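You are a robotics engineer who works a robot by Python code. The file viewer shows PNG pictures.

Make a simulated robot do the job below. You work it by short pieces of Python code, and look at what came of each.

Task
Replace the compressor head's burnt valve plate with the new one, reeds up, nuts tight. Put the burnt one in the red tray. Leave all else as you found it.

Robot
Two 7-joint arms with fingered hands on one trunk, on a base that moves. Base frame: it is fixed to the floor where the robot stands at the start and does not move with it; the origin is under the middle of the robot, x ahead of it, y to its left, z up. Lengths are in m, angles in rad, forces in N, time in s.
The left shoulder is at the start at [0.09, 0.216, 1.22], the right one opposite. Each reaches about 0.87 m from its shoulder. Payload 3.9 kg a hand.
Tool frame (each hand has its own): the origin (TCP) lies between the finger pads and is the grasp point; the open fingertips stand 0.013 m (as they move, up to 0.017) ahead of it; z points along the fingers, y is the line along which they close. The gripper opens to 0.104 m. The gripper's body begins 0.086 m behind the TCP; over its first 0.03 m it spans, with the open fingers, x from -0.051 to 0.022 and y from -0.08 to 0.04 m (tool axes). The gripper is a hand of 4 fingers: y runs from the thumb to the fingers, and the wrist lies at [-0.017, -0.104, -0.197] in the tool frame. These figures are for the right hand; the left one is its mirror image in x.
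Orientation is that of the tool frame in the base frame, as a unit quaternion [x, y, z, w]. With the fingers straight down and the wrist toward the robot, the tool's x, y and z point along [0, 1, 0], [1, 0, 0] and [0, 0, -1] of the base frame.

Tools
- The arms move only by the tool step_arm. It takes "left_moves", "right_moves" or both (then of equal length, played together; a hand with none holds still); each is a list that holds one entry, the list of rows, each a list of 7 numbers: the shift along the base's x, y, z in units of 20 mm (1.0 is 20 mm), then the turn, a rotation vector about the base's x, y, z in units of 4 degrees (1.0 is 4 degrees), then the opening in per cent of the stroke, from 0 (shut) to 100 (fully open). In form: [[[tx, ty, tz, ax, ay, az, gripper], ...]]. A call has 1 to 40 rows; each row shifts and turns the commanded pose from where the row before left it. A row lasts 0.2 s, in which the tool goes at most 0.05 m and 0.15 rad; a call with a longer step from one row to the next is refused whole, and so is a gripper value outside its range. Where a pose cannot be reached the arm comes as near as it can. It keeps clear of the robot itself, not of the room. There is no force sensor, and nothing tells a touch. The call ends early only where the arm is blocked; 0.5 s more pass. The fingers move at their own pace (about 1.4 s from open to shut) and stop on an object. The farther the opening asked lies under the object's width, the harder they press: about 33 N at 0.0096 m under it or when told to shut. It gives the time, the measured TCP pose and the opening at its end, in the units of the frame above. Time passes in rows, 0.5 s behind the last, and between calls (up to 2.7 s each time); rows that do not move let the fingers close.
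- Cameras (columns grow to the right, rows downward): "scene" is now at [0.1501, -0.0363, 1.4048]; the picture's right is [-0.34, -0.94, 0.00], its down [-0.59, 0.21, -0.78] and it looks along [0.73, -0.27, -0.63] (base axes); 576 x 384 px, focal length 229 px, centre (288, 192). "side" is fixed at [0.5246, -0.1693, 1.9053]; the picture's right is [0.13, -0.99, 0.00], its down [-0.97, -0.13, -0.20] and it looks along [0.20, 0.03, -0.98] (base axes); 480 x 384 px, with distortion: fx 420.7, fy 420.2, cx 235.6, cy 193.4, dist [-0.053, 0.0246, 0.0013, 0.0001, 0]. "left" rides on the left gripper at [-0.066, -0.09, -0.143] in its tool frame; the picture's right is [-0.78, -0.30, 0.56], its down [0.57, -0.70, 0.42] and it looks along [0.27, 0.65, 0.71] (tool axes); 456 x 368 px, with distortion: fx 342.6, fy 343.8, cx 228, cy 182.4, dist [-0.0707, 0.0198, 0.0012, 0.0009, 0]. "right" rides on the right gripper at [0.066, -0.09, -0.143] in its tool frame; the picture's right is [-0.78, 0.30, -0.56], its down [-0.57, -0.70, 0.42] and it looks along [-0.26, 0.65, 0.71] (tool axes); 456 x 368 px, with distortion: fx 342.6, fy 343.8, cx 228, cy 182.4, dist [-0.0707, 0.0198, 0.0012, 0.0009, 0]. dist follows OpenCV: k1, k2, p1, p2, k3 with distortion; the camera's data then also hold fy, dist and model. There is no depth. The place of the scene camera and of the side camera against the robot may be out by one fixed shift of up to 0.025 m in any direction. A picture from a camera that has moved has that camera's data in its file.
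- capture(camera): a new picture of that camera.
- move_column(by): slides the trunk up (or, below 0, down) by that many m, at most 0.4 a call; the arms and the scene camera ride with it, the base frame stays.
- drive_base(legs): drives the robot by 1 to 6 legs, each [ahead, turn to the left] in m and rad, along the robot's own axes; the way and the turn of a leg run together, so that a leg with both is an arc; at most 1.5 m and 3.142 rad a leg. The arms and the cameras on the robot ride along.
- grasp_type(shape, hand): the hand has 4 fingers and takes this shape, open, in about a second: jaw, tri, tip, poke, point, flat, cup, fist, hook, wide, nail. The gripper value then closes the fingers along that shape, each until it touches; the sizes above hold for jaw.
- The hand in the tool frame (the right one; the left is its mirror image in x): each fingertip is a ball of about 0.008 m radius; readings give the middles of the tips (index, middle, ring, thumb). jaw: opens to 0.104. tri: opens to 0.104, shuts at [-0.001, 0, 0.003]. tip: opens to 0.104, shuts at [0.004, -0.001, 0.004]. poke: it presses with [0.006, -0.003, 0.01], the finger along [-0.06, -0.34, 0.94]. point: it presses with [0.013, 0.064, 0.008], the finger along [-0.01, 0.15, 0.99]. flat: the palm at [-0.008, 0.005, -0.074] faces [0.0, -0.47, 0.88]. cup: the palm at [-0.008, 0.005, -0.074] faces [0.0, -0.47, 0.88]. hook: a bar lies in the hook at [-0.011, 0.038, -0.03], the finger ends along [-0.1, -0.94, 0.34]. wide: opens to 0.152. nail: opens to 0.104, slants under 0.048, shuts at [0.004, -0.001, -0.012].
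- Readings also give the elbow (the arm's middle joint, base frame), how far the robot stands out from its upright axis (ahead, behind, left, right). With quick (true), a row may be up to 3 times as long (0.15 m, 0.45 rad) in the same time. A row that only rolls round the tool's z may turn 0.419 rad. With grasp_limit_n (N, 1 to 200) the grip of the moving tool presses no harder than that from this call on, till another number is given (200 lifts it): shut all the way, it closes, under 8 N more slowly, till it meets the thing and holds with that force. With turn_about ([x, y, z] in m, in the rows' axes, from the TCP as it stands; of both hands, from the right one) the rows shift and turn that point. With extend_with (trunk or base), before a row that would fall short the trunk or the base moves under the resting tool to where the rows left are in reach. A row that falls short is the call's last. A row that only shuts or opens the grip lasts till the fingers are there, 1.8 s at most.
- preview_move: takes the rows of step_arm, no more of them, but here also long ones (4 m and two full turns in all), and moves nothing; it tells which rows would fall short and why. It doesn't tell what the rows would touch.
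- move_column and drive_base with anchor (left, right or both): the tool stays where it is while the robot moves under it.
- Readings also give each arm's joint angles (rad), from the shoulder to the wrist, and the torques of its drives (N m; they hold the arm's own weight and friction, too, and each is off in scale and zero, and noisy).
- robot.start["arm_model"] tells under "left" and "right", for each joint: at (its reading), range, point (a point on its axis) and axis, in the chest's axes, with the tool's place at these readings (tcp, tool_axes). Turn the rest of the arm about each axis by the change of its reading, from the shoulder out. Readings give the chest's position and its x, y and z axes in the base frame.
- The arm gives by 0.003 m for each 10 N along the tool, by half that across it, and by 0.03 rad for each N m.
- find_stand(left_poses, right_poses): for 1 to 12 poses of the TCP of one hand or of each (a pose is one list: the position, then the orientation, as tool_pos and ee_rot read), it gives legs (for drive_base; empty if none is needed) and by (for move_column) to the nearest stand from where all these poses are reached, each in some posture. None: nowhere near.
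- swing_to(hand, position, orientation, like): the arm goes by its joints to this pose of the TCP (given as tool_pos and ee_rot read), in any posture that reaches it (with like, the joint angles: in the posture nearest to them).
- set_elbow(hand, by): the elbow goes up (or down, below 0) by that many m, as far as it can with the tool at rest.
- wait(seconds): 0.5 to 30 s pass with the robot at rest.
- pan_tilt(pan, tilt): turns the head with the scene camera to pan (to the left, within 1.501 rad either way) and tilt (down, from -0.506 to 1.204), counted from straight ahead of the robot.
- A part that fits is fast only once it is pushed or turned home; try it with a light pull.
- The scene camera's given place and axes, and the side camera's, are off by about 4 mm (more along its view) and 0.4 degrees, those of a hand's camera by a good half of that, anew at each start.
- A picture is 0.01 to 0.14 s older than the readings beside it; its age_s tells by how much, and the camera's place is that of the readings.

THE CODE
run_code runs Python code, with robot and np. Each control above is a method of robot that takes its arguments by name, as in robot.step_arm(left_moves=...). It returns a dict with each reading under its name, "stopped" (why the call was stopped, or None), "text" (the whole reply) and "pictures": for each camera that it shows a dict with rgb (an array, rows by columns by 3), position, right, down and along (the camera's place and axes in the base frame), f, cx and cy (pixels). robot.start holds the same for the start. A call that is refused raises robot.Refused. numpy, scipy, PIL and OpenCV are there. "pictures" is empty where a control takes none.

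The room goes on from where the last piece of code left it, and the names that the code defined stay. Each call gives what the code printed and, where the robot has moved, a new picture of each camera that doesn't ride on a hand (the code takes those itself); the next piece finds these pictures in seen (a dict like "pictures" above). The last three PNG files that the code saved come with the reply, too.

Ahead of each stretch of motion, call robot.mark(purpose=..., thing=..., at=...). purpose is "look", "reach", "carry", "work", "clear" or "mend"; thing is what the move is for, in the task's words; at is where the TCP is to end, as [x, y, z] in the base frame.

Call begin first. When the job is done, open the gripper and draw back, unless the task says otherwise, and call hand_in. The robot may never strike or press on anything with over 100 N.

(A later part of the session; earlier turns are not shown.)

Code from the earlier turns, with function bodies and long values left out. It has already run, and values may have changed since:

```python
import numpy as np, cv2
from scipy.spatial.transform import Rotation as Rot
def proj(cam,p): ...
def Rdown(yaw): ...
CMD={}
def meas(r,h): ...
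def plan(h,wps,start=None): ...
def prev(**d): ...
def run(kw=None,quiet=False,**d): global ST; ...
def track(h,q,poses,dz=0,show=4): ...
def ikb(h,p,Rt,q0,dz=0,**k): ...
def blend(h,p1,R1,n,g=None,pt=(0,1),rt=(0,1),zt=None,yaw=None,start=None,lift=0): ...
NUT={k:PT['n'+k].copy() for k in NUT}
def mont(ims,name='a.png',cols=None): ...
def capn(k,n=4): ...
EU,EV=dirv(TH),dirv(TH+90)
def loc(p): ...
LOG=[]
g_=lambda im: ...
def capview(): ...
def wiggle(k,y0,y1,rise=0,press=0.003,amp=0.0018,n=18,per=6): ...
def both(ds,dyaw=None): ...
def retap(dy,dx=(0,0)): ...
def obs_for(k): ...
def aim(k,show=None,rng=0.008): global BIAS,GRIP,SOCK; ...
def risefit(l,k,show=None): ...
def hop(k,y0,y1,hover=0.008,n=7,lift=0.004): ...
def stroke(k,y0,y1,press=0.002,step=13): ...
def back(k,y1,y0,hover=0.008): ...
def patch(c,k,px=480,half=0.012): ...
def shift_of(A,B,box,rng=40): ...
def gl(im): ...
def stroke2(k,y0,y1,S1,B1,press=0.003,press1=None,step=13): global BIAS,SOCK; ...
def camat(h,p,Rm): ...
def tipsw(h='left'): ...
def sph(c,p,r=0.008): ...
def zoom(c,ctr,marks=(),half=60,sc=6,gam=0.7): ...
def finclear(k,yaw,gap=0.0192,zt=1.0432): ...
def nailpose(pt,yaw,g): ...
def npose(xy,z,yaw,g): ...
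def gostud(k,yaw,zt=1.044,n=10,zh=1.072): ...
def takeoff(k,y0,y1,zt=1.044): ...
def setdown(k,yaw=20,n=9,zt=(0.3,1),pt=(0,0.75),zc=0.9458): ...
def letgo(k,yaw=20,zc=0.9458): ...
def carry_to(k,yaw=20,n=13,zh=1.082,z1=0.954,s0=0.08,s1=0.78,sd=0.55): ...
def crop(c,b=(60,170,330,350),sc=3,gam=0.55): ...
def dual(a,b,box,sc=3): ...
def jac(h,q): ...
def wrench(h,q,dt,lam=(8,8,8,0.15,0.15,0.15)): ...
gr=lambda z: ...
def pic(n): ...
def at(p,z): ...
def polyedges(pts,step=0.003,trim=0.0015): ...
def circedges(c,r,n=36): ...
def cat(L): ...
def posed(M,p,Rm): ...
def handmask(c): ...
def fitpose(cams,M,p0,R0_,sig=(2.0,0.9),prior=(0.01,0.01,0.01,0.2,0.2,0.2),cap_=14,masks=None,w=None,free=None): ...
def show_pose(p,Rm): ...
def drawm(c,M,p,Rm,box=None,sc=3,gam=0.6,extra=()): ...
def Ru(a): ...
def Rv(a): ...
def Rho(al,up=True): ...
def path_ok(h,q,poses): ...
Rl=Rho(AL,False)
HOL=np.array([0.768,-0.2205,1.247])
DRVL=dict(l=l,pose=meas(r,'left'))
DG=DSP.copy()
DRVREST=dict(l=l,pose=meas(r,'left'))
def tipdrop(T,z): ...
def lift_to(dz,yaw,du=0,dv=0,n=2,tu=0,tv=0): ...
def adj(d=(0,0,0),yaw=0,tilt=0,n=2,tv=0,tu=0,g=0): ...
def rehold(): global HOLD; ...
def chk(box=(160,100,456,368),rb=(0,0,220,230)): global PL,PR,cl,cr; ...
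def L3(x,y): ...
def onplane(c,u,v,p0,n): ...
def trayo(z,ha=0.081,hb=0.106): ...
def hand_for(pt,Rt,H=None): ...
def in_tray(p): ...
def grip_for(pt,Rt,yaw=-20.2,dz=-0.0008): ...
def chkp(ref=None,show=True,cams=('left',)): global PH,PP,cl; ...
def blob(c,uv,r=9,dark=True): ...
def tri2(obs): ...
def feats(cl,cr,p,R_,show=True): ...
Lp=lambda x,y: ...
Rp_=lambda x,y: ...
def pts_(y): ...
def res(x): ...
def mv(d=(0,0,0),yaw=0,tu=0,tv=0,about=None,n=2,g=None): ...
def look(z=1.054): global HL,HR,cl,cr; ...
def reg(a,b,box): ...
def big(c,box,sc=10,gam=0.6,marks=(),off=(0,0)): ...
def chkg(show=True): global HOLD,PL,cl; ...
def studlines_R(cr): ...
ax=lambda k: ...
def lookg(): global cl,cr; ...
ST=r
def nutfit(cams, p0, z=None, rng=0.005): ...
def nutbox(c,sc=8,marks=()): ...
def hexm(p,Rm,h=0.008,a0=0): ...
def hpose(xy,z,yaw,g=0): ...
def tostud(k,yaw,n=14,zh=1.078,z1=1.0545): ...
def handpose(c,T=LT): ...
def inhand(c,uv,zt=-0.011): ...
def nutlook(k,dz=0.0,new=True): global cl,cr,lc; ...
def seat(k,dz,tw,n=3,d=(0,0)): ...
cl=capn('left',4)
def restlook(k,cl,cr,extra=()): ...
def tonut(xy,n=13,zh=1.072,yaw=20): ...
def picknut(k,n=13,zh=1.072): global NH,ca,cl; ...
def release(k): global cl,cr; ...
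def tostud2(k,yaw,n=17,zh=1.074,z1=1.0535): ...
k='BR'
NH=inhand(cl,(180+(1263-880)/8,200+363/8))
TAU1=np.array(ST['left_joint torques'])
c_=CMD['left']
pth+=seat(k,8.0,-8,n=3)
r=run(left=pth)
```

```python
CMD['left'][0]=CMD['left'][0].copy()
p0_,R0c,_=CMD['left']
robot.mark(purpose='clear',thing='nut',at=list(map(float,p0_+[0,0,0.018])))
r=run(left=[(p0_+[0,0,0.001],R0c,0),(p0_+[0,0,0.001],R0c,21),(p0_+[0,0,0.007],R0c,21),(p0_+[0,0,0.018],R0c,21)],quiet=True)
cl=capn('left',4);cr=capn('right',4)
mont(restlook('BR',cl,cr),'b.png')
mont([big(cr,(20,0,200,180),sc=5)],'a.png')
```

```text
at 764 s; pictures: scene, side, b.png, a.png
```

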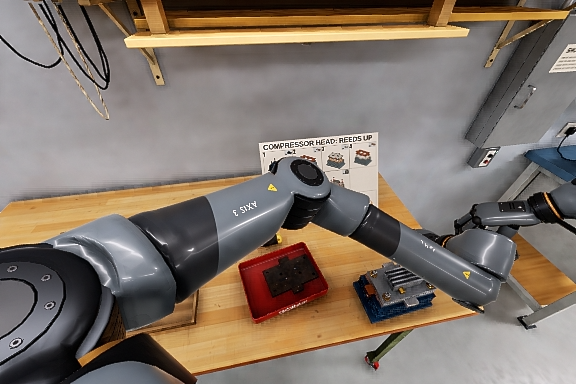

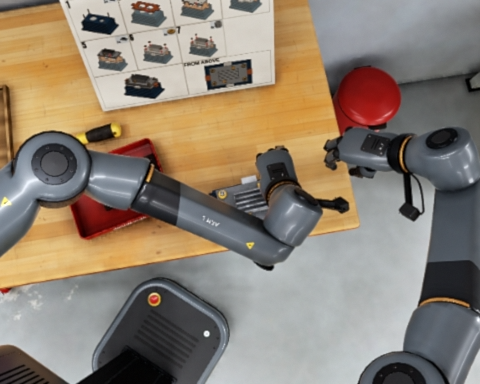

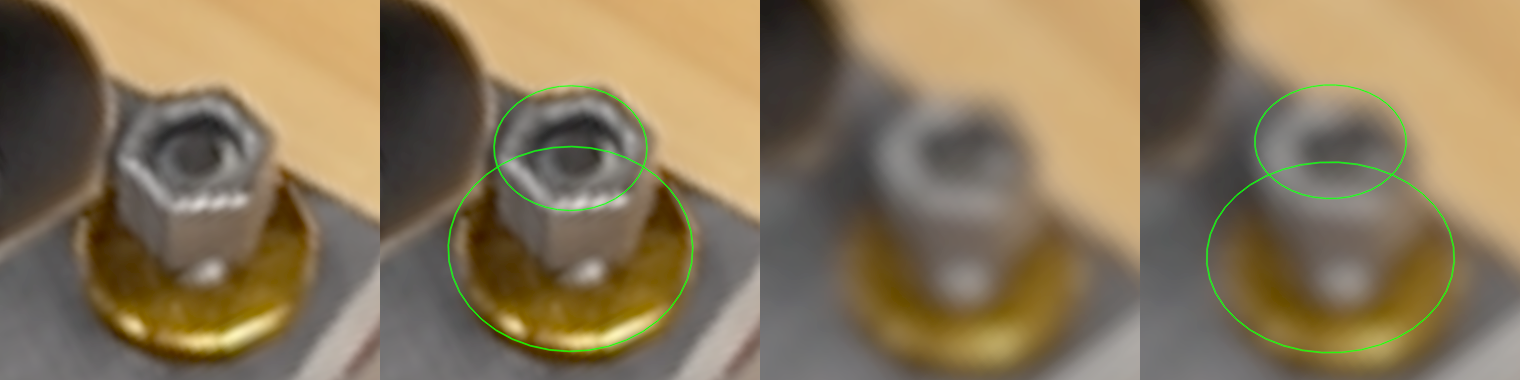

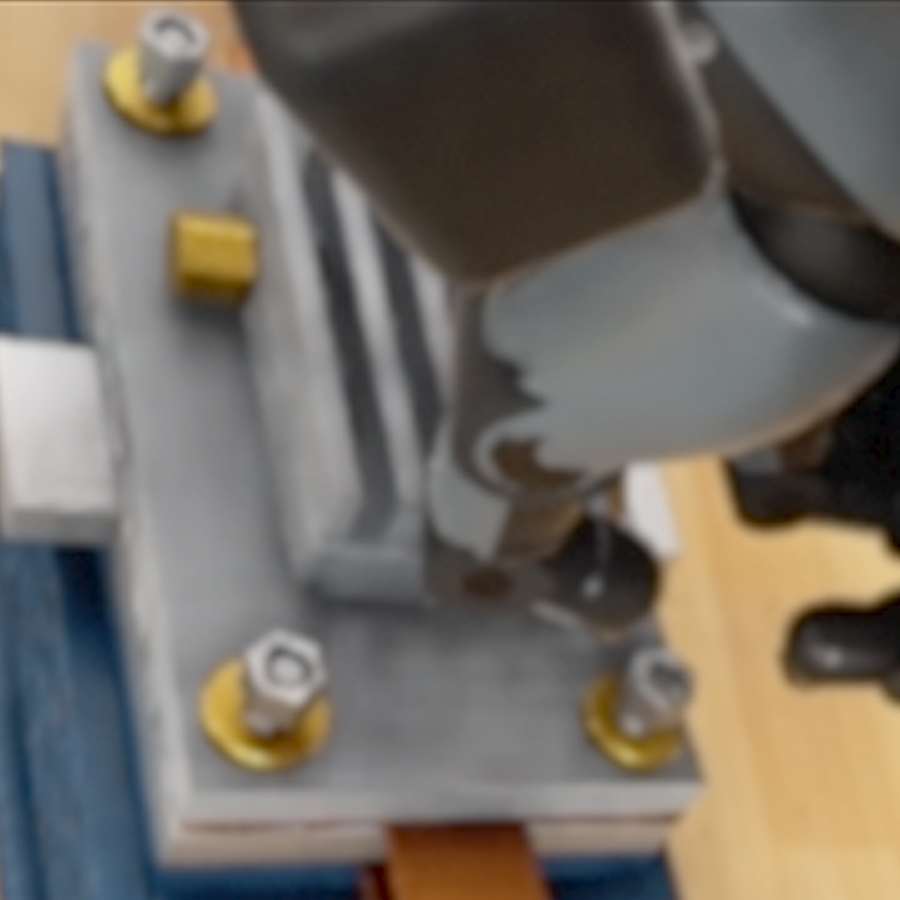

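```python
for n in ('DRVL','DRVREST'):
    d=globals()[n];print(n,list(d.keys())[:12])
print(DG,HOL,np.round(Rl,2),len(LOG))
ims=[]
for d in (DRVL,DRVREST):
    c=d if 'rgb' in d else d['l'];ims.append(g_(c['rgb']))
for i in (0,len(LOG)//2,-1): ims+= [g_(LOG[i][0]['rgb']),g_(LOG[i][1]['rgb'])]
mont(ims,'a.png',cols=4)
print([np.round(x[2]*1e3).astype(int).tolist() for x in LOG])
print(robot.start['arm_model']['right']['range'],ST['right_joint angles'])
```

```text
DRVL ['l', 'pose']
DRVREST ['l', 'pose']
[0.8    0.212  0.9555] [ 0.768  -0.2205  1.247 ] [[ 0.    1.   -0.03]
 [ 0.   -0.03 -1.  ]
 [-1.    0.    0.  ]] 26
[[2, -4, 164], [-6, -10, 161], [-10, -9, 161], [-15, -15, 158], [-15, -13, 159], [-13, -13, 160], [0, -2, 188], [4, -2, 189], [2, -3, 189], [0, -5, 190], [0, -2, 190], [0, -2, 189], [0, -6, 192], [0, -5, 192], [-1, -7, 192], [-1, -8, 192], [-3, -8, 192], [-1, -5, 193], [-1, -7, 194], [-3, -9, 197], [-2, -9, 197], [-4, -8, 198], [0, -7, 198], [-1, -8, 197], [0, -10, 197], [-1, -4, 197]]
[[-1.15192, 2.96706], [-0.40143, 2.56563], [-2.56563, 2.56563], [0.03491, 2.51327], [-2.86234, 2.86234], [-2.00713, 2.00713], [-3.00197, 3.00197]] [1.51, 0.744, -2.142, 0.766, -0.103, 1.157, 1.283]
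at 764 s; pictures: a.png
```

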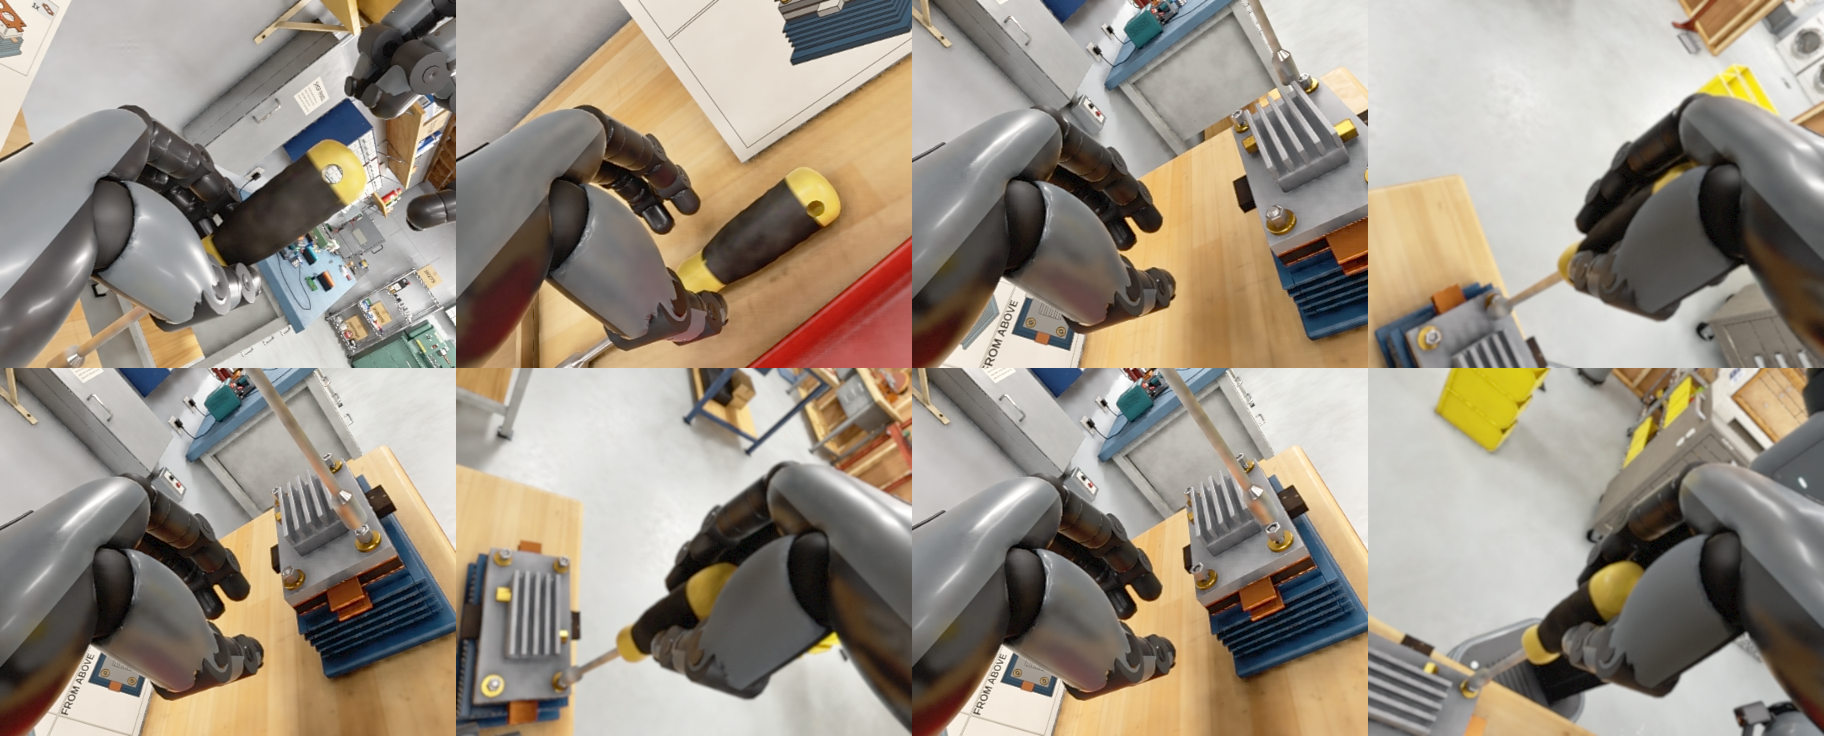

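```python
rng_=np.array(robot.start['arm_model']['right']['range'])
def sweep(k,q,y0,dy,n,L=0.186,show=False):
    out=[]
    for i in range(n):
        y=y0+dy*i;q2,e=ikb('right',at(NUT[k],1.043+L),Rdown(y),q,iters=30)
        if e>1.5e-3 or (i and np.abs(q2-q).max()>0.5): break
        q=q2;out.append((y,q))
    return out
q0=np.array(ST['right_joint angles'])
for k in ('FL','BL','FR','BR'):
    q,e,j=path_ok('right',q0,blend('right',at(NUT[k],1.229),Rdown(68),15))
    up=sweep(k,q,68,5,80);dn=sweep(k,q,68,-5,60)
    print(k,round(e,4),'range',dn[-1][0],up[-1][0])
    for y,qq in dn[::-1][:1]+up[::6]+up[-1:]: print('    ',y,np.round(qq,2))
```

```text
FL 0.0 range 33 388
     33 [ 2.2   1.14 -2.3   2.03 -0.87  0.32  2.83]
     68 [ 1.46  1.16 -1.48  1.8  -0.93  0.9   2.2 ]
     98 [ 1.45  0.99 -1.44  1.58 -0.82  1.25  1.7 ]
     128 [ 1.56  0.82 -1.55  1.38 -0.76  1.54  1.24]
     158 [ 1.73  0.66 -1.76  1.27 -0.74  1.73  0.76]
     188 [ 1.89  0.55 -1.9   1.25 -0.82  1.82  0.3 ]
     218 [ 2.01  0.5  -1.96  1.36 -0.99  1.79 -0.11]
     248 [ 2.1   0.54 -1.95  1.54 -1.2   1.68 -0.45]
     278 [ 2.13  0.64 -1.89  1.76 -1.46  1.54 -0.76]
     308 [ 2.05  0.83 -1.79  1.97 -1.74  1.39 -1.12]
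     338 [ 1.89  1.05 -1.65  2.11 -1.91  1.17 -1.61]
     368 [ 1.74  1.22 -1.59  2.1  -1.79  0.84 -2.31]
     388 [ 1.47  1.25 -1.39  2.02 -1.55  0.79 -2.94]
BL 0.0 range 28 388
     28 [ 2.34  0.84 -2.49  1.96 -0.18  0.14  2.42]
     68 [ 1.51  0.96 -1.5   1.58 -0.91  0.93  2.19]
     98 [ 1.49  0.79 -1.46  1.32 -0.8   1.29  1.67]
     128 [ 1.6   0.6  -1.58  1.07 -0.72  1.61  1.18]
     158 [ 1.74  0.42 -1.79  0.9  -0.69  1.83  0.68]
     188 [ 1.86  0.31 -1.93  0.87 -0.79  1.93  0.19]
     218 [ 1.97  0.3  -1.97  1.01 -0.97  1.87 -0.23]
     248 [ 2.07  0.36 -1.96  1.24 -1.18  1.72 -0.57]
     278 [ 2.1   0.49 -1.89  1.5  -1.43  1.54 -0.87]
     308 [ 2.04  0.67 -1.79  1.73 -1.7   1.37 -1.2 ]
     338 [ 1.91  0.87 -1.68  1.88 -1.87  1.13 -1.65]
     368 [ 1.77  1.03 -1.61  1.89 -1.75  0.83 -2.33]
     388 [ 1.51  1.05 -1.39  1.81 -1.55  0.81 -2.95]
FR 0.0 range 13 368
     13 [ 2.22  1.18 -2.45  1.85 -0.84  0.32  2.95]
     68 [ 1.37  1.15 -1.42  1.45 -0.83  1.12  1.89]
     98 [ 1.42  0.96 -1.44  1.19 -0.79  1.49  1.42]
     128 [ 1.58  0.78 -1.68  0.98 -0.72  1.75  0.92]
     158 [ 1.71  0.64 -1.87  0.88 -0.78  1.92  0.42]
     188 [ 1.82  0.57 -1.97  0.94 -0.94  1.94 -0.03]
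     218 [ 1.92  0.6  -2.    1.14 -1.15  1.83 -0.4 ]
     248 [ 1.99  0.69 -1.97  1.39 -1.38  1.68 -0.72]
     278 [ 1.97  0.86 -1.87  1.64 -1.66  1.52 -1.04]
     308 [ 1.86  1.07 -1.72  1.84 -1.88  1.32 -1.45]
     338 [ 1.7   1.25 -1.59  1.92 -1.89  1.03 -2.01]
     368 [ 1.46  1.34 -1.42  1.84 -1.58  0.8  -2.84]
     368 [ 1.46  1.34 -1.42  1.84 -1.58  0.8  -2.84]
BR 0.0 range 13 138
     13 [ 2.21  0.95 -2.48  1.71 -0.5   0.27  2.77]
     68 [ 1.43  0.95 -1.44  1.22 -0.82  1.15  1.89]
     98 [ 1.47  0.72 -1.46  0.88 -0.77  1.55  1.38]
     128 [ 1.6   0.47 -1.73  0.52 -0.67  1.88  0.82]
     138 [ 1.62  0.38 -1.83  0.39 -0.66  1.98  0.63]
at 764 s; pictures: none, as the robot has not moved
```

```python
hd=np.array([np.cos(-0.43),np.sin(-0.43),0])
def sweep(k,q,y0,dy,n,sh,L=0.186):
    out=[]
    for i in range(n):
        y=y0+dy*i;q2,e=ikb('right',at(NUT[k],1.043+L)-sh,Rdown(y),q,iters=30)
        if e>1.5e-3 or (i and np.abs(q2-q).max()>0.5): break
        q=q2;out.append((y,q))
    return out
for d,dz in ((0.04,0),(0.06,0),(0.06,0.04),(0.08,0.04),(0.05,0.07)):
    sh=hd*d+[0,0,dz];s_=''
    for k in ('FL','BL','FR','BR'):
        q,e,j=path_ok('right',q0,blend('right',at(NUT[k],1.229)-sh,Rdown(68),15))
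        up=sweep(k,q,68,5,80,sh);dn=sweep(k,q,68,-5,60,sh);Q=np.array([x[1] for x in up])
        s_+=f' {k} {dn[-1][0]}..{up[-1][0]} j4min {Q[:,3].min():.2f} j4max {Q[:,3].max():.2f} j6max {Q[:,5].max():.2f} |'
    print(d,dz,s_)
```

```text
0.04 0  FL 33..388 j4min 1.43 j4max 2.26 j6max 1.77 | BL 33..393 j4min 1.11 j4max 2.04 j6max 1.85 | FR 28..373 j4min 1.15 j4max 2.07 j6max 1.87 | BR 18..373 j4min 0.77 j4max 1.87 j6max 1.97 |
0.06 0  FL 38..393 j4min 1.52 j4max 2.32 j6max 1.75 | BL 33..393 j4min 1.22 j4max 2.11 j6max 1.82 | FR 28..373 j4min 1.26 j4max 2.14 j6max 1.85 | BR 18..378 j4min 0.93 j4max 1.94 j6max 1.92 |
0.06 0.04  FL 38..393 j4min 1.50 j4max 2.32 j6max 1.71 | BL -112..393 j4min 1.20 j4max 2.10 j6max 1.77 | FR 28..373 j4min 1.24 j4max 2.14 j6max 1.80 | BR 23..378 j4min 0.91 j4max 1.94 j6max 1.88 |
0.08 0.04  FL 48..393 j4min 1.58 j4max 2.38 j6max 1.69 | BL -107..398 j4min 1.29 j4max 2.17 j6max 1.75 | FR 28..378 j4min 1.35 j4max 2.21 j6max 1.78 | BR 23..378 j4min 1.04 j4max 2.02 j6max 1.84 |
0.05 0.07  FL 38..393 j4min 1.43 j4max 2.28 j6max 1.69 | BL -112..393 j4min 1.12 j4max 2.06 j6max 1.77 | FR 28..373 j4min 1.16 j4max 2.10 j6max 1.78 | BR 23..378 j4min 0.80 j4max 1.89 j6max 1.88 |
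at 764 s; pictures: none, as the robot has not moved
```

```python
DP=np.array([0.80,0.212,0.952]);Rq=Rdown(20)
robot.mark(purpose='reach',thing='nut driver',at=list(map(float,DP)))
p0_,R0c,_=CMD['left']
pth=[(p0_+[0,0,0.014],R0c,21)]
pth+=blend('left',np.array([0.80,0.212,1.02]),Rq,17,g=21,start=pth[-1],zt=(0.55,1),lift=0.014)
r=run(dict(grasp_limit_n=25),left=pth)
r=robot.grasp_type(shape='tri',hand='left');ST=r;CMD['left'][2]=100
r=run(left=plan('left',[dict(p=DG+[0,0,0.03],g=44,n=4)]))
cl=capn('left',4)
print(meas(ST,'left')[0],DRVREST['pose'][0],r['left_width'])
mont([dual(DRVREST['l'],cl,(130,110,456,368),sc=3)],'a.png')
```

```text
left p [0.7997 0.2111 1.0182] err mm [-0.3 -0.9 -1.8] rot err deg [ 0.07  0.09 -0.05] w 0.0223 
   q [1.091, 1.559, -1.902, 2.199, 0.379, -1.101, 2.25] tau [6.23, 6.54, 3.32, 2.02, -0.83, -0.41, 0.0]
left p [0.801  0.2114 0.9858] err mm [ 1.  -0.6  0.3] rot err deg [ 0.07  0.09 -0.05] w 0.046 
   q [1.028, 1.477, -1.904, 2.112, 0.326, -1.079, 2.306] tau [7.18, 6.97, 3.25, 2.02, -0.74, -0.37, -0.04]
[0.801  0.2114 0.9858] [0.8001 0.2129 0.9855] 0.046
at 770 s; pictures: scene, side, a.png
```

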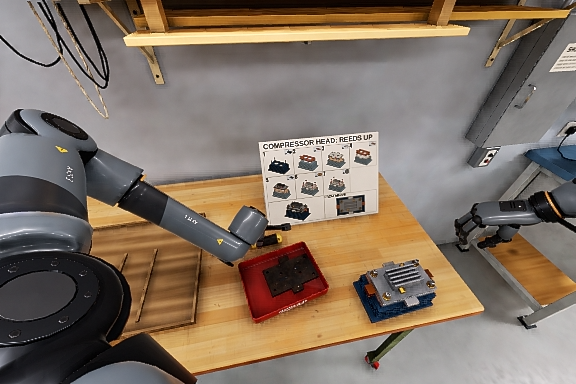

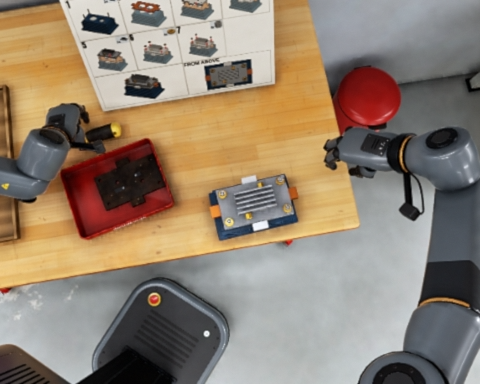

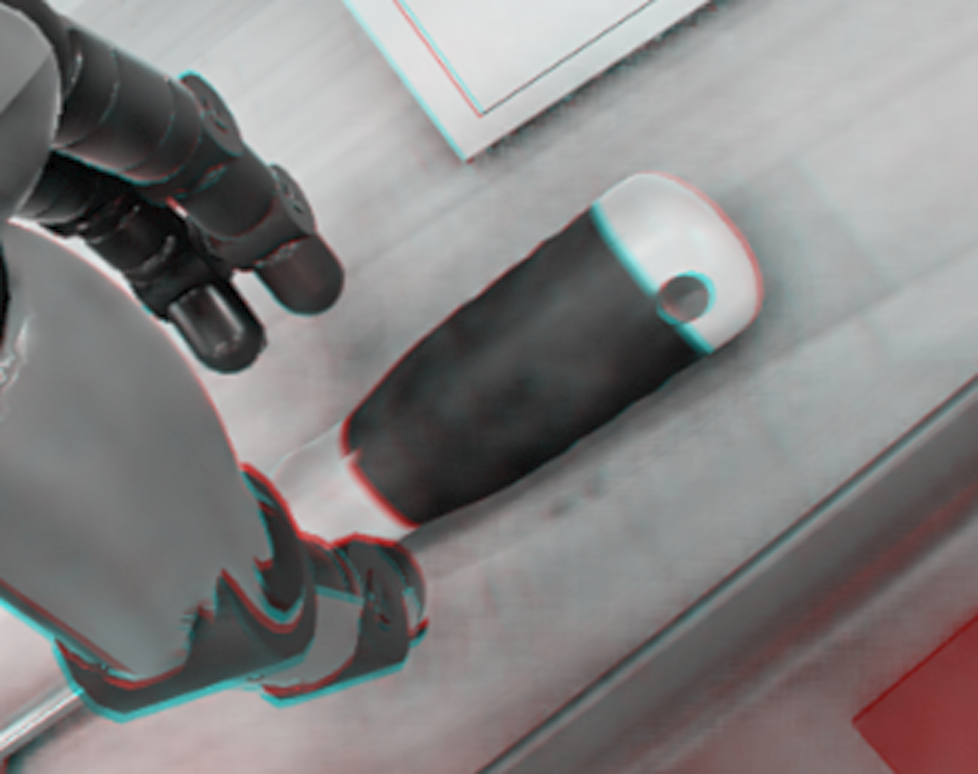

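```python
pD=np.array([0.7997,0.2115,0.9545])
r=run(dict(grasp_limit_n=25),left=plan('left',[dict(p=pD+[0,0,0.011],n=2),dict(p=pD,n=2)])+[(pD,Rq,0)]*3)
print(r['left_fingertips'],r['left_width'])
cl=capn('left',3);mont([dual(DRVL['l'],cl,(130,110,456,368),sc=3)],'a.png')
pl_=[(pD+[0,0,0.008],Rq,0),(pD+[0,0,0.024],Rq,0)]
pl_+=blend('left',HOL,Rl,24,g=0,start=pl_[-1],zt=(-0.12,0.72),pt=(0.08,1),rt=(0.1,0.92))
BR_=np.array([0.0016,0.0013,-0.0105])
PRE=np.array([0.7676,-0.2201,1.352])-BR_
pr_=blend('right',PRE,Rdown(66),26,g=48,zt=(0,0.6),pt=(0.45,1))
print(' '.join(str(np.round((p_+R_@[0.153,0,0])*1e3).astype(int)) for p_,R_,g in pl_))
prev(left=pl_,right=pr_)
q=track('left',np.array(ST['left_joint angles']),pl_)
```

```text
left p [0.7986 0.2112 0.9541] err mm [-1.1 -0.3 -0.4] rot err deg [ 0.    0.   -0.05] w 0.0156 
   q [0.972, 1.405, -1.904, 2.028, 0.279, -1.058, 2.351] tau [7.1, 6.72, 3.46, 1.51, -0.76, -0.41, 0.02]
[[-0.0081, 0.0136, 0.0043], [0.0118, 0.0135, 0.003], [0.0297, -0.0069, -0.0583], [0.0002, -0.0201, 0.0029]] 0.0156
[747 355 962] [747 355 978] [ 747  355 1013] [ 747  355 1027] [ 747  346 1039] [ 748  334 1048] [ 748  319 1056] [ 749  301 1063] [ 750  280 1069] [ 752  255 1074] [ 753  228 1078] [ 755  197 1081] [ 757  164 1085] [ 759  128 1088] [ 761   91 1091] [ 763   53 1093] [ 765   15 1096] [ 766  -23 1098] [ 768  -60 1100] [ 769  -94 1098] [ 769 -126 1096] [ 770 -155 1095] [ 770 -180 1094] [ 769 -200 1094] [ 769 -212 1094] [ 768 -221 1094]
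every row is in reach
left fingertips at the last pose, as now bent (base frame): [[0.781, -0.225, 1.255], [0.78, -0.224, 1.236], [0.763, -0.163, 1.217], [0.747, -0.223, 1.247]]
right fingertips at the last pose, as now bent (base frame): [[0.767, -0.199, 1.347], [0.784, -0.207, 1.347], [0.792, -0.237, 1.404], [0.76, -0.236, 1.348]]
   3 [ 0.56  1.54 -1.28  2.21  0.39 -1.2   2.07] 0.0
   7 [ 0.38  1.58 -0.94  2.34  0.47 -1.16  2.05] 0.0
   11 [ 0.12  1.39 -0.52  2.4   0.45 -1.06  2.04] 0.0
   15 [ 0.08  0.83 -0.4   2.34  0.28 -0.98  1.87] 0.0
   19 [ 0.09  0.36 -0.45  2.15  0.12 -0.7   1.73] 0.0
   23 [ 0.13  0.12 -0.49  1.9   0.04 -0.39  1.7 ] 0.0
   25 [ 0.16  0.05 -0.49  1.85 -0.   -0.38  1.69] 0.0
at 773 s; pictures: scene, side, a.png
```

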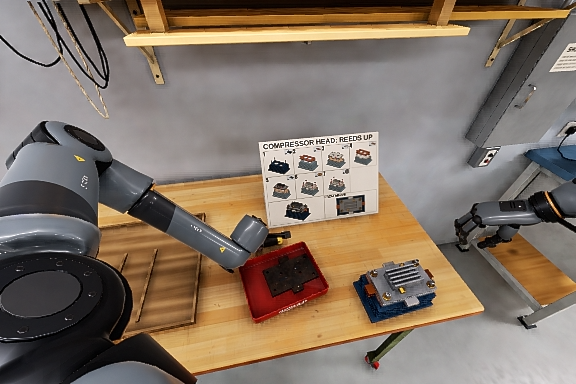

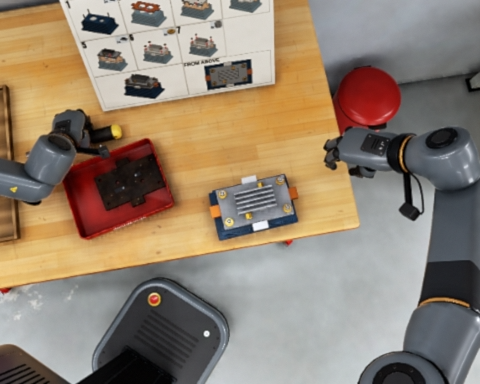

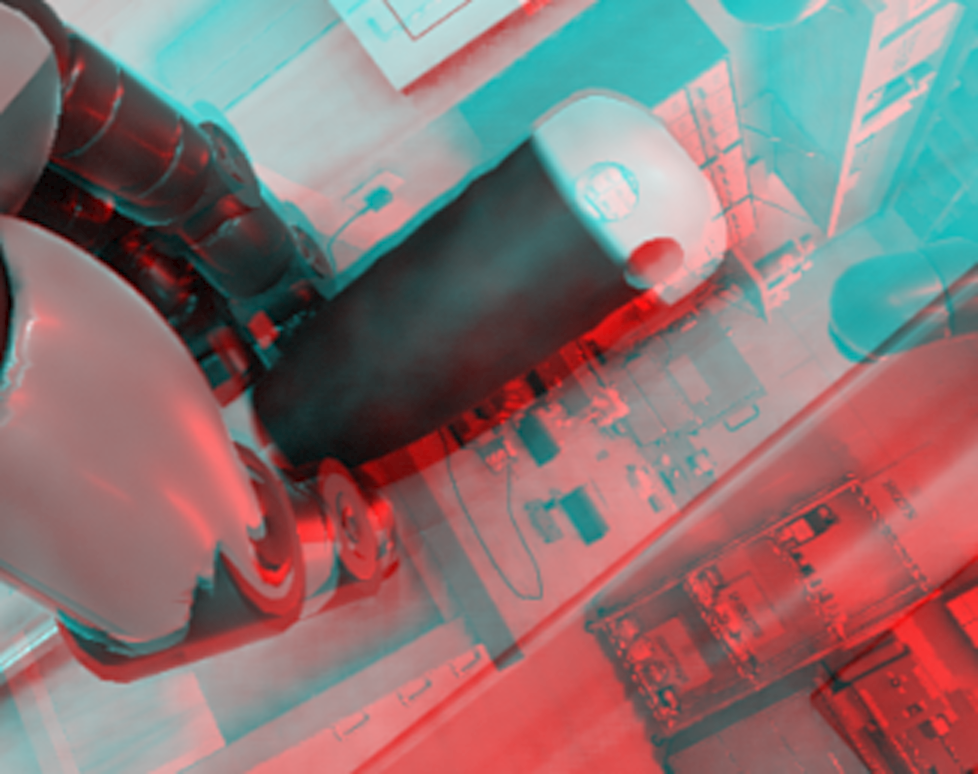

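```python
robot.mark(purpose='carry',thing='nut driver',at=list(map(float,HOL)))
pl_=[(pD+[0,0,0.007],Rq,0),(pD+[0,0,0.020],Rq,0)]
pl_+=blend('left',HOL,Rl,24,g=0,start=pl_[-1],zt=(-0.04,0.68),pt=(0.08,1),rt=(0.12,0.92))
print(' '.join(str(np.round((p_+R_@[0.153,0,0])*1e3).astype(int)) for p_,R_,g in pl_))
r=run(left=pl_,right=pr_)
print(r['left_fingertips'],r['left_width'],r['right_width'])
cl=capn('left',4);cr=capn('right',4);cs=capn('scene',4);cd=capn('side',4)
mont([big(cl,(0,0,456,368),sc=2),big(cr,(0,0,456,368),sc=2)],'a.png')
mont([zoom(cs,HOL,half=80,sc=5),zoom(cd,HOL,half=80,sc=5)],'b.png')
```

```text
[747 355 962] [747 355 974] [747 355 992] [ 747  355 1005] [ 747  346 1019] [ 747  334 1031] [ 747  320 1042] [ 748  302 1052] [ 749  281 1061] [ 751  257 1069] [ 752  229 1076] [ 754  199 1083] [ 756  166 1088] [ 758  131 1093] [ 760   94 1098] [ 762   56 1101] [ 764   17 1104] [ 766  -21 1105] [ 767  -58 1102] [ 768  -93 1098] [ 769 -126 1096] [ 769 -155 1095] [ 770 -180 1094] [ 769 -200 1094] [ 769 -212 1094] [ 768 -221 1094]
left p [ 0.7676 -0.2203  1.2453] err mm [-0.4  0.2 -1.7] rot err deg [ 0.29  0.17 -0.01] w 0.0142 
   q [0.34, 0.443, -0.721, 1.747, -0.654, -0.319, 2.768] tau [8.87, 1.16, 2.62, 9.53, -0.48, 0.38, -0.08]
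right p [ 0.7662 -0.2183  1.351 ] err mm [  0.2   3.1 -11.5] rot err deg [-0.25 -0.06  0.35] w 0.0479 
   q [2.011, 0.838, -2.107, 1.114, -0.182, 1.164, 1.759] tau [21.95, 5.6, 5.96, -6.07, 1.6, -0.13, 0.05]
[[-0.008, 0.0129, 0.0037], [0.0118, 0.0135, 0.003], [0.0295, -0.0056, -0.064], [0.0014, -0.0201, 0.0029]] 0.0142 0.0479
at 779 s; pictures: scene, side, a.png, b.png
```

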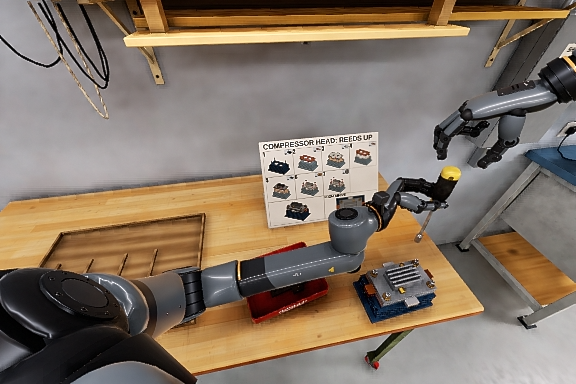

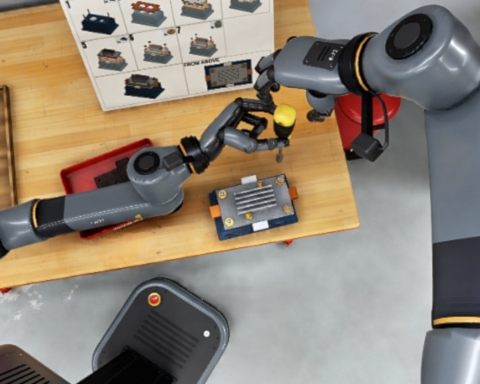

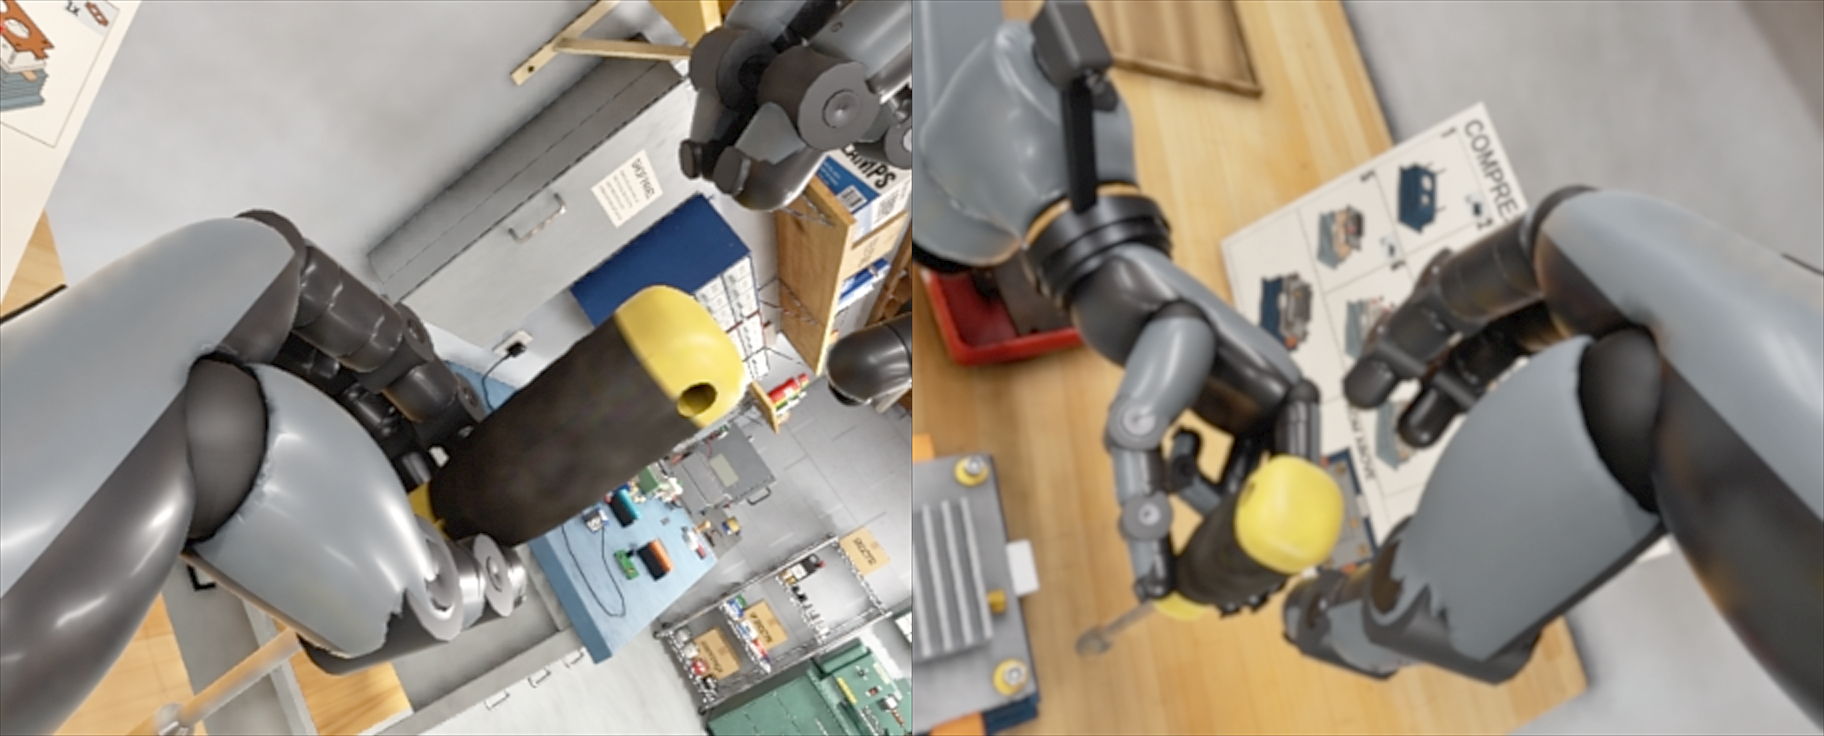

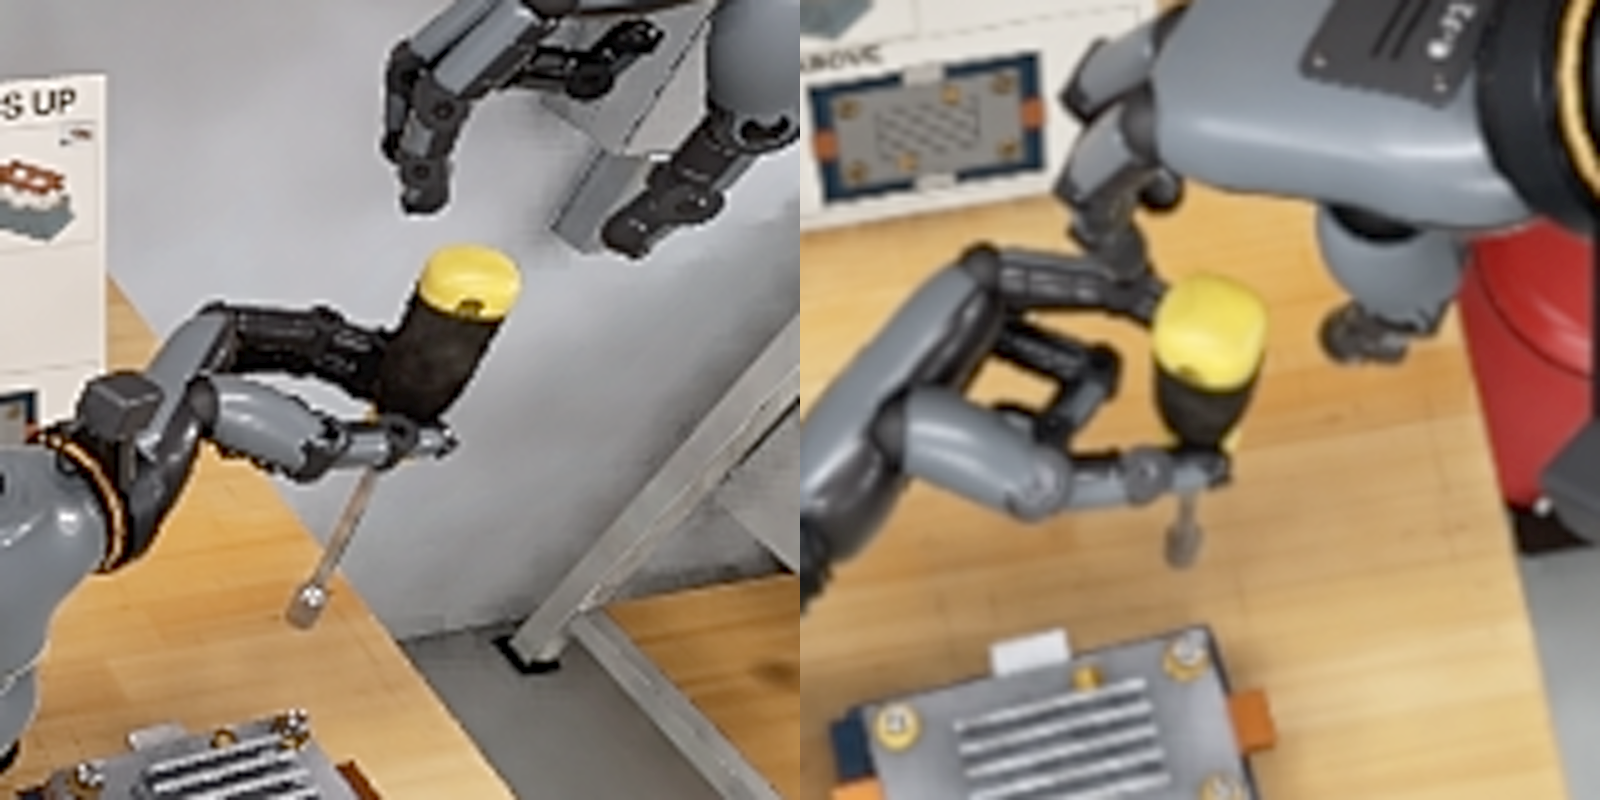

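```python
def zpx(c,ctr,half,sc,x,y):
    u,v=np.ravel(proj(c,np.array(ctr))).astype(int);x0=int(np.clip(u-half,0,c['rgb'].shape[1]-2*half));y0=int(np.clip(v-half,0,c['rgb'].shape[0]-2*half));return (x0+x/sc,y0+y/sc)
def yellow(c,uv,r=45):
    im=c['rgb'].astype(int);m=((im[...,0]>1.45*im[...,2])&(im[...,1]>0.78*im[...,0])&(im[...,0]>110)&(im[...,1]>1.5*im[...,2])).astype(np.uint8)
    m=cv2.morphologyEx(m,cv2.MORPH_OPEN,np.ones((3,3),np.uint8));n,lab=cv2.connectedComponents(m);m=(lab==lab[int(uv[1]),int(uv[0])]).astype(np.uint8)
    h=cv2.convexHull(max(cv2.findContours(m,cv2.RETR_EXTERNAL,cv2.CHAIN_APPROX_NONE)[0],key=len));M=cv2.moments(h);return (M['m10']/M['m00']+.5,M['m01']/M['m00']+.5)
capL=(680/2,355/2);capR=((1289-912)/2,514/2)
pc_,e=tri2([(cl,capL),(cr,capR)]);print('cap',pc_,e)
pc2,e=tri2([(cl,capL),(cr,capR),(cs,zpx(cs,HOL,80,5,470,282)),(cd,zpx(cd,HOL,80,5,1208-800,330))]);print('cap4',pc2,e)
ps_,e=tri2([(cl,(168/2,719/2)),(cr,((1098-912)/2,639/2)),(cs,zpx(cs,HOL,80,5,313,597)),(cd,zpx(cd,HOL,80,5,1185-800,537))]);print('shoulder',ps_,e)
ps2,e=tri2([(cl,(168/2,719/2)),(cr,((1098-912)/2,639/2))]);print('shoulder2',ps2,e)
ph_,e=tri2([(cl,(697/2,400/2)),(cr,((1253-912)/2,490/2))]);print('hole',ph_,e,np.degrees(np.arctan2(*(ph_-pc_)[[1,0]])))
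print(tipsw('right'),tipsw('left'))
mont([big(cr,(60,200,260,350),sc=5)],'a.png')
```

```text
cap [ 0.7651 -0.2155  1.3147] [np.float64(0.0), np.float64(0.0)]
cap4 [ 0.7649 -0.2151  1.3148] [np.float64(0.08), np.float64(0.44), np.float64(0.32), np.float64(0.63)]
shoulder [ 0.7626 -0.2286  1.1144] [np.float64(1.96), np.float64(0.99), np.float64(1.91), np.float64(0.19)]
shoulder2 [ 0.763  -0.2277  1.1153] [np.float64(1.22), np.float64(1.22)]
hole [ 0.7521 -0.2101  1.313 ] [np.float64(1.6), np.float64(1.6)] 157.6415781672247
[[ 0.77   -0.1846  1.3466]
 [ 0.7902 -0.1926  1.3468]
 [ 0.791  -0.2365  1.4043]
 [ 0.7533 -0.2491  1.348 ]] [[ 0.7804 -0.2245  1.2532]
 [ 0.781  -0.2237  1.2334]
 [ 0.7642 -0.156   1.2161]
 [ 0.7474 -0.2225  1.2439]]
at 779 s; pictures: a.png
```

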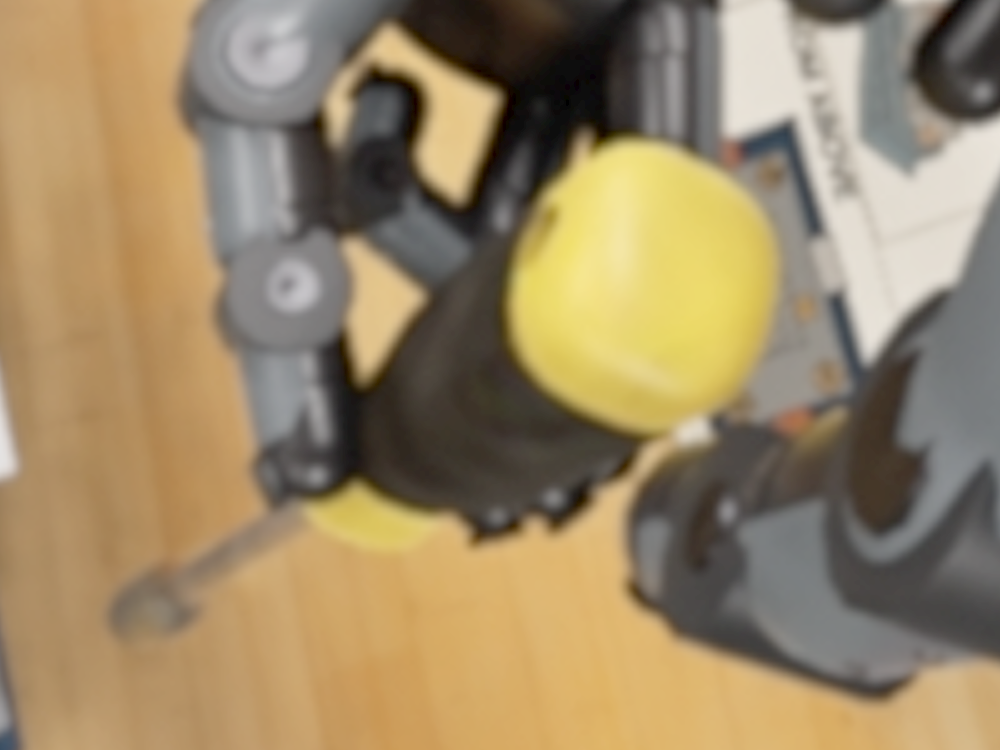

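```python
dax=(ps2+ps_)/2-pc2;dax/=np.linalg.norm(dax)
a=np.cross([0,0,-1.0],dax);Rg=Rot.from_rotvec(a/np.linalg.norm(a)*np.arcsin(np.linalg.norm(a))).as_matrix()@Rdown(70)
gp=pc2+dax*(pc2[2]-1.2838)/-dax[2];Bn=np.array([0.0008,0.0024,-0.011])
robot.mark(purpose='reach',thing='nut driver',at=list(map(float,gp)))
r=run(dict(grasp_limit_n=200),right=plan('right',[dict(p=gp-0.05*dax-Bn,R=Rg,n=2),dict(p=gp-0.015*dax-Bn,n=3),dict(p=gp-Bn,n=2)]))
pm,Rm=meas(ST,'right');print(np.round((pm-gp)*1e3,1),tipsw('right'),tipsw('left'))
cl=capn('left',3);cr=capn('right',3);cs=capn('scene',3);cd=capn('side',3)
mont([big(cl,(130,60,456,368),sc=2),big(cr,(60,60,386,368),sc=2)],'a.png')
mont([zoom(cs,gp,half=60,sc=6),zoom(cd,gp,half=60,sc=6)],'b.png')
```

```text
right p [ 0.7648 -0.2172  1.2828] err mm [  1.    2.3 -12. ] rot err deg [0.01 0.05 0.53] w 0.0479 
   q [1.93, 0.798, -2.114, 1.145, -0.243, 1.096, 1.681] tau [23.08, 5.94, 5.96, -5.56, 1.48, -0.07, 0.1]
[ 0.2 -0.1 -1. ] [[ 0.7661 -0.1837  1.2763]
 [ 0.7867 -0.1901  1.2767]
 [ 0.7916 -0.2303  1.3367]
 [ 0.7541 -0.249   1.2819]] [[ 0.7802 -0.225   1.2533]
 [ 0.7787 -0.2244  1.2337]
 [ 0.7658 -0.156   1.2151]
 [ 0.7481 -0.2231  1.2455]]
at 781 s; pictures: scene, side, a.png, b.png
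```

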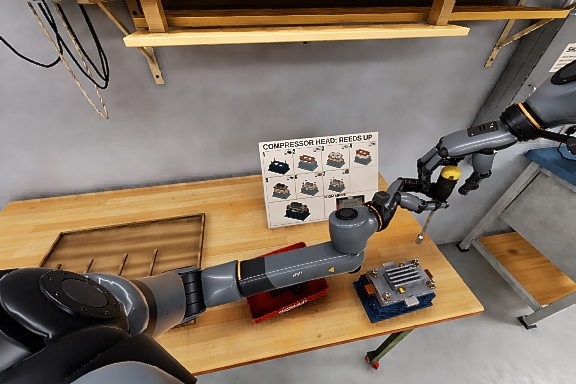

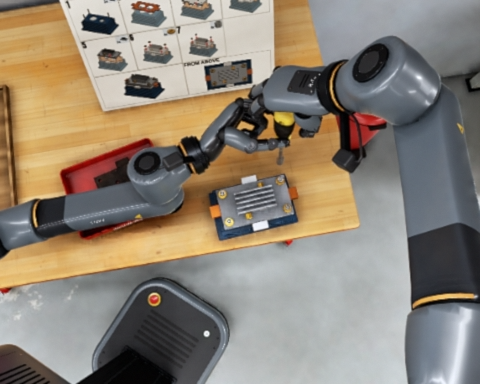

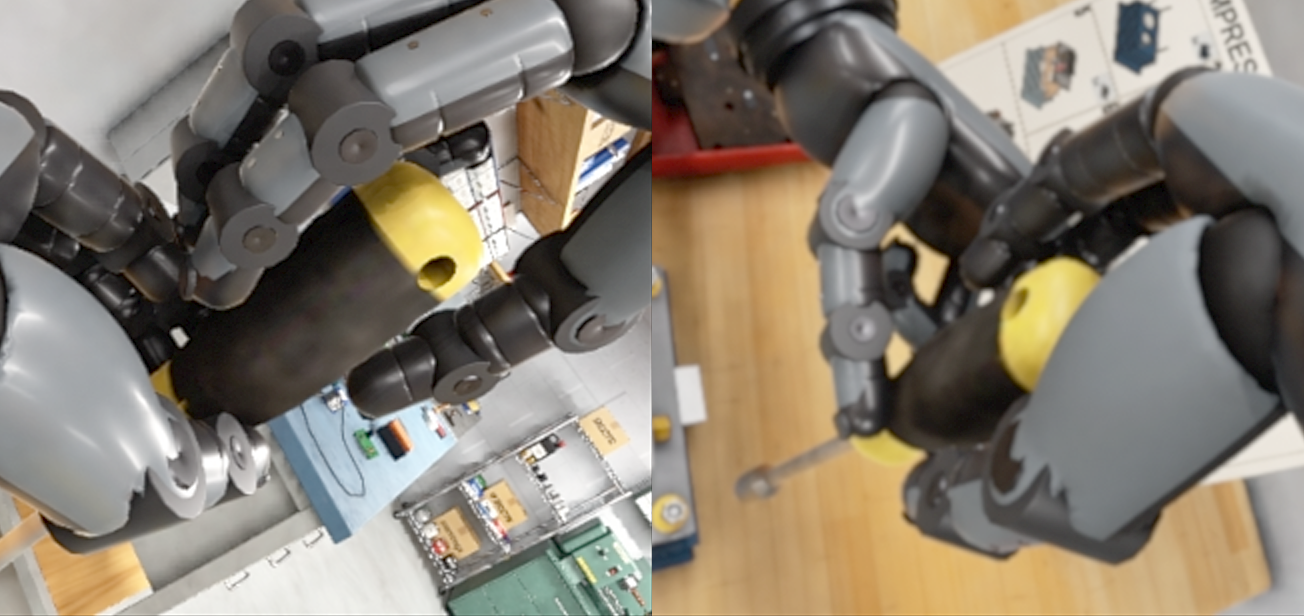

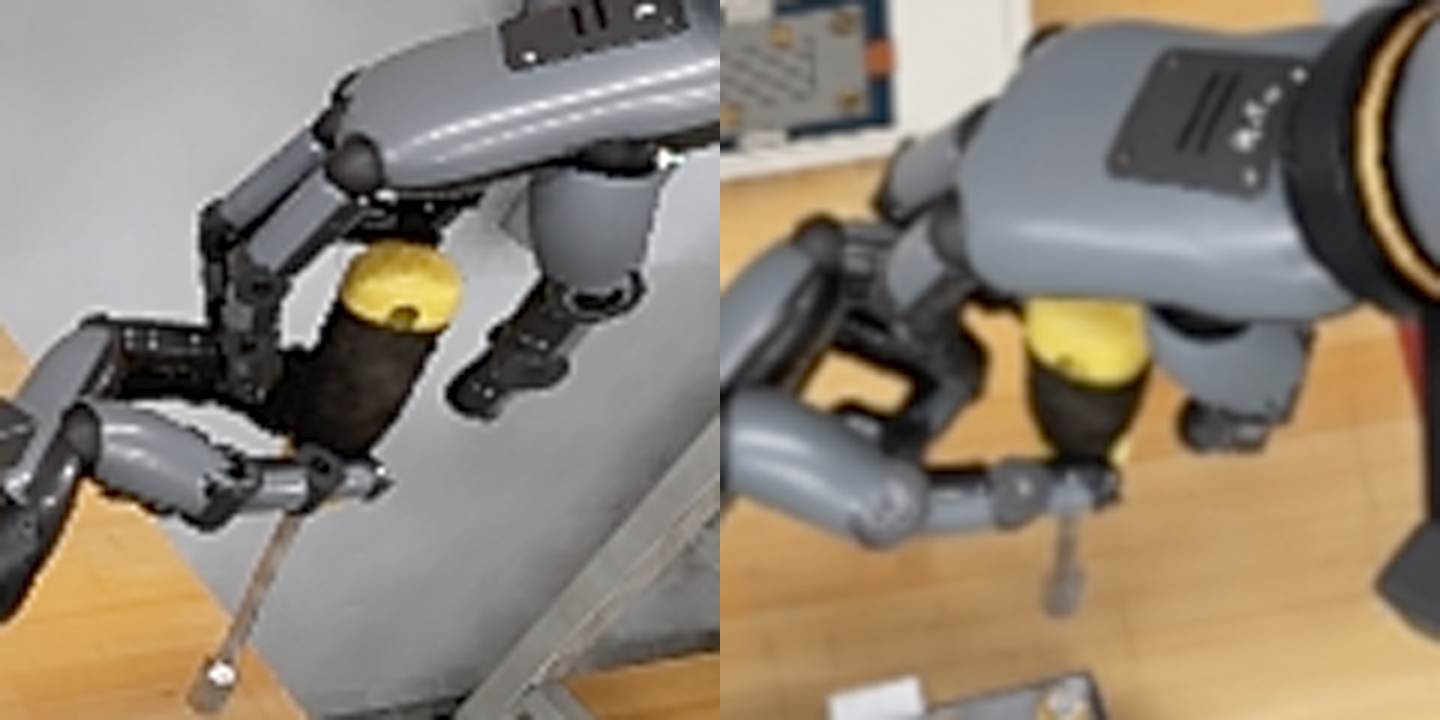

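```python
p0_,R0c,_=CMD['right']
r=run(dict(grasp_limit_n=200),right=[(p0_,R0c,0)]*3)
print(r['right_fingertips'],r['right_width'],r['left_fingertips'],r['left_width'],meas(ST,'left')[0])
cl=capn('left',3);cr=capn('right',3)
mont([big(cl,(130,60,456,368),sc=2),big(cr,(60,60,386,368),sc=2)],'a.png')
```

```text
right p [ 0.765  -0.2175  1.2832] err mm [  1.2   2.  -11.6] rot err deg [0.01 0.05 0.41] w 0.021 
   q [1.93, 0.798, -2.114, 1.141, -0.243, 1.098, 1.681] tau [23.67, 5.92, 6.4, -5.85, 1.67, -0.3, 0.07]
[[0.0087, 0.0204, 0.0044], [-0.011, 0.0189, 0.0033], [-0.0305, -0.0073, -0.0608], [-0.002, -0.0196, 0.0037]] 0.021 [[-0.008, 0.0129, 0.0037], [0.0116, 0.0115, 0.0033], [0.0306, -0.0038, -0.0646], [-0.0001, -0.0192, 0.003]] 0.0141 [ 0.7676 -0.2203  1.2457]
at 783 s; pictures: scene, side, a.png
```

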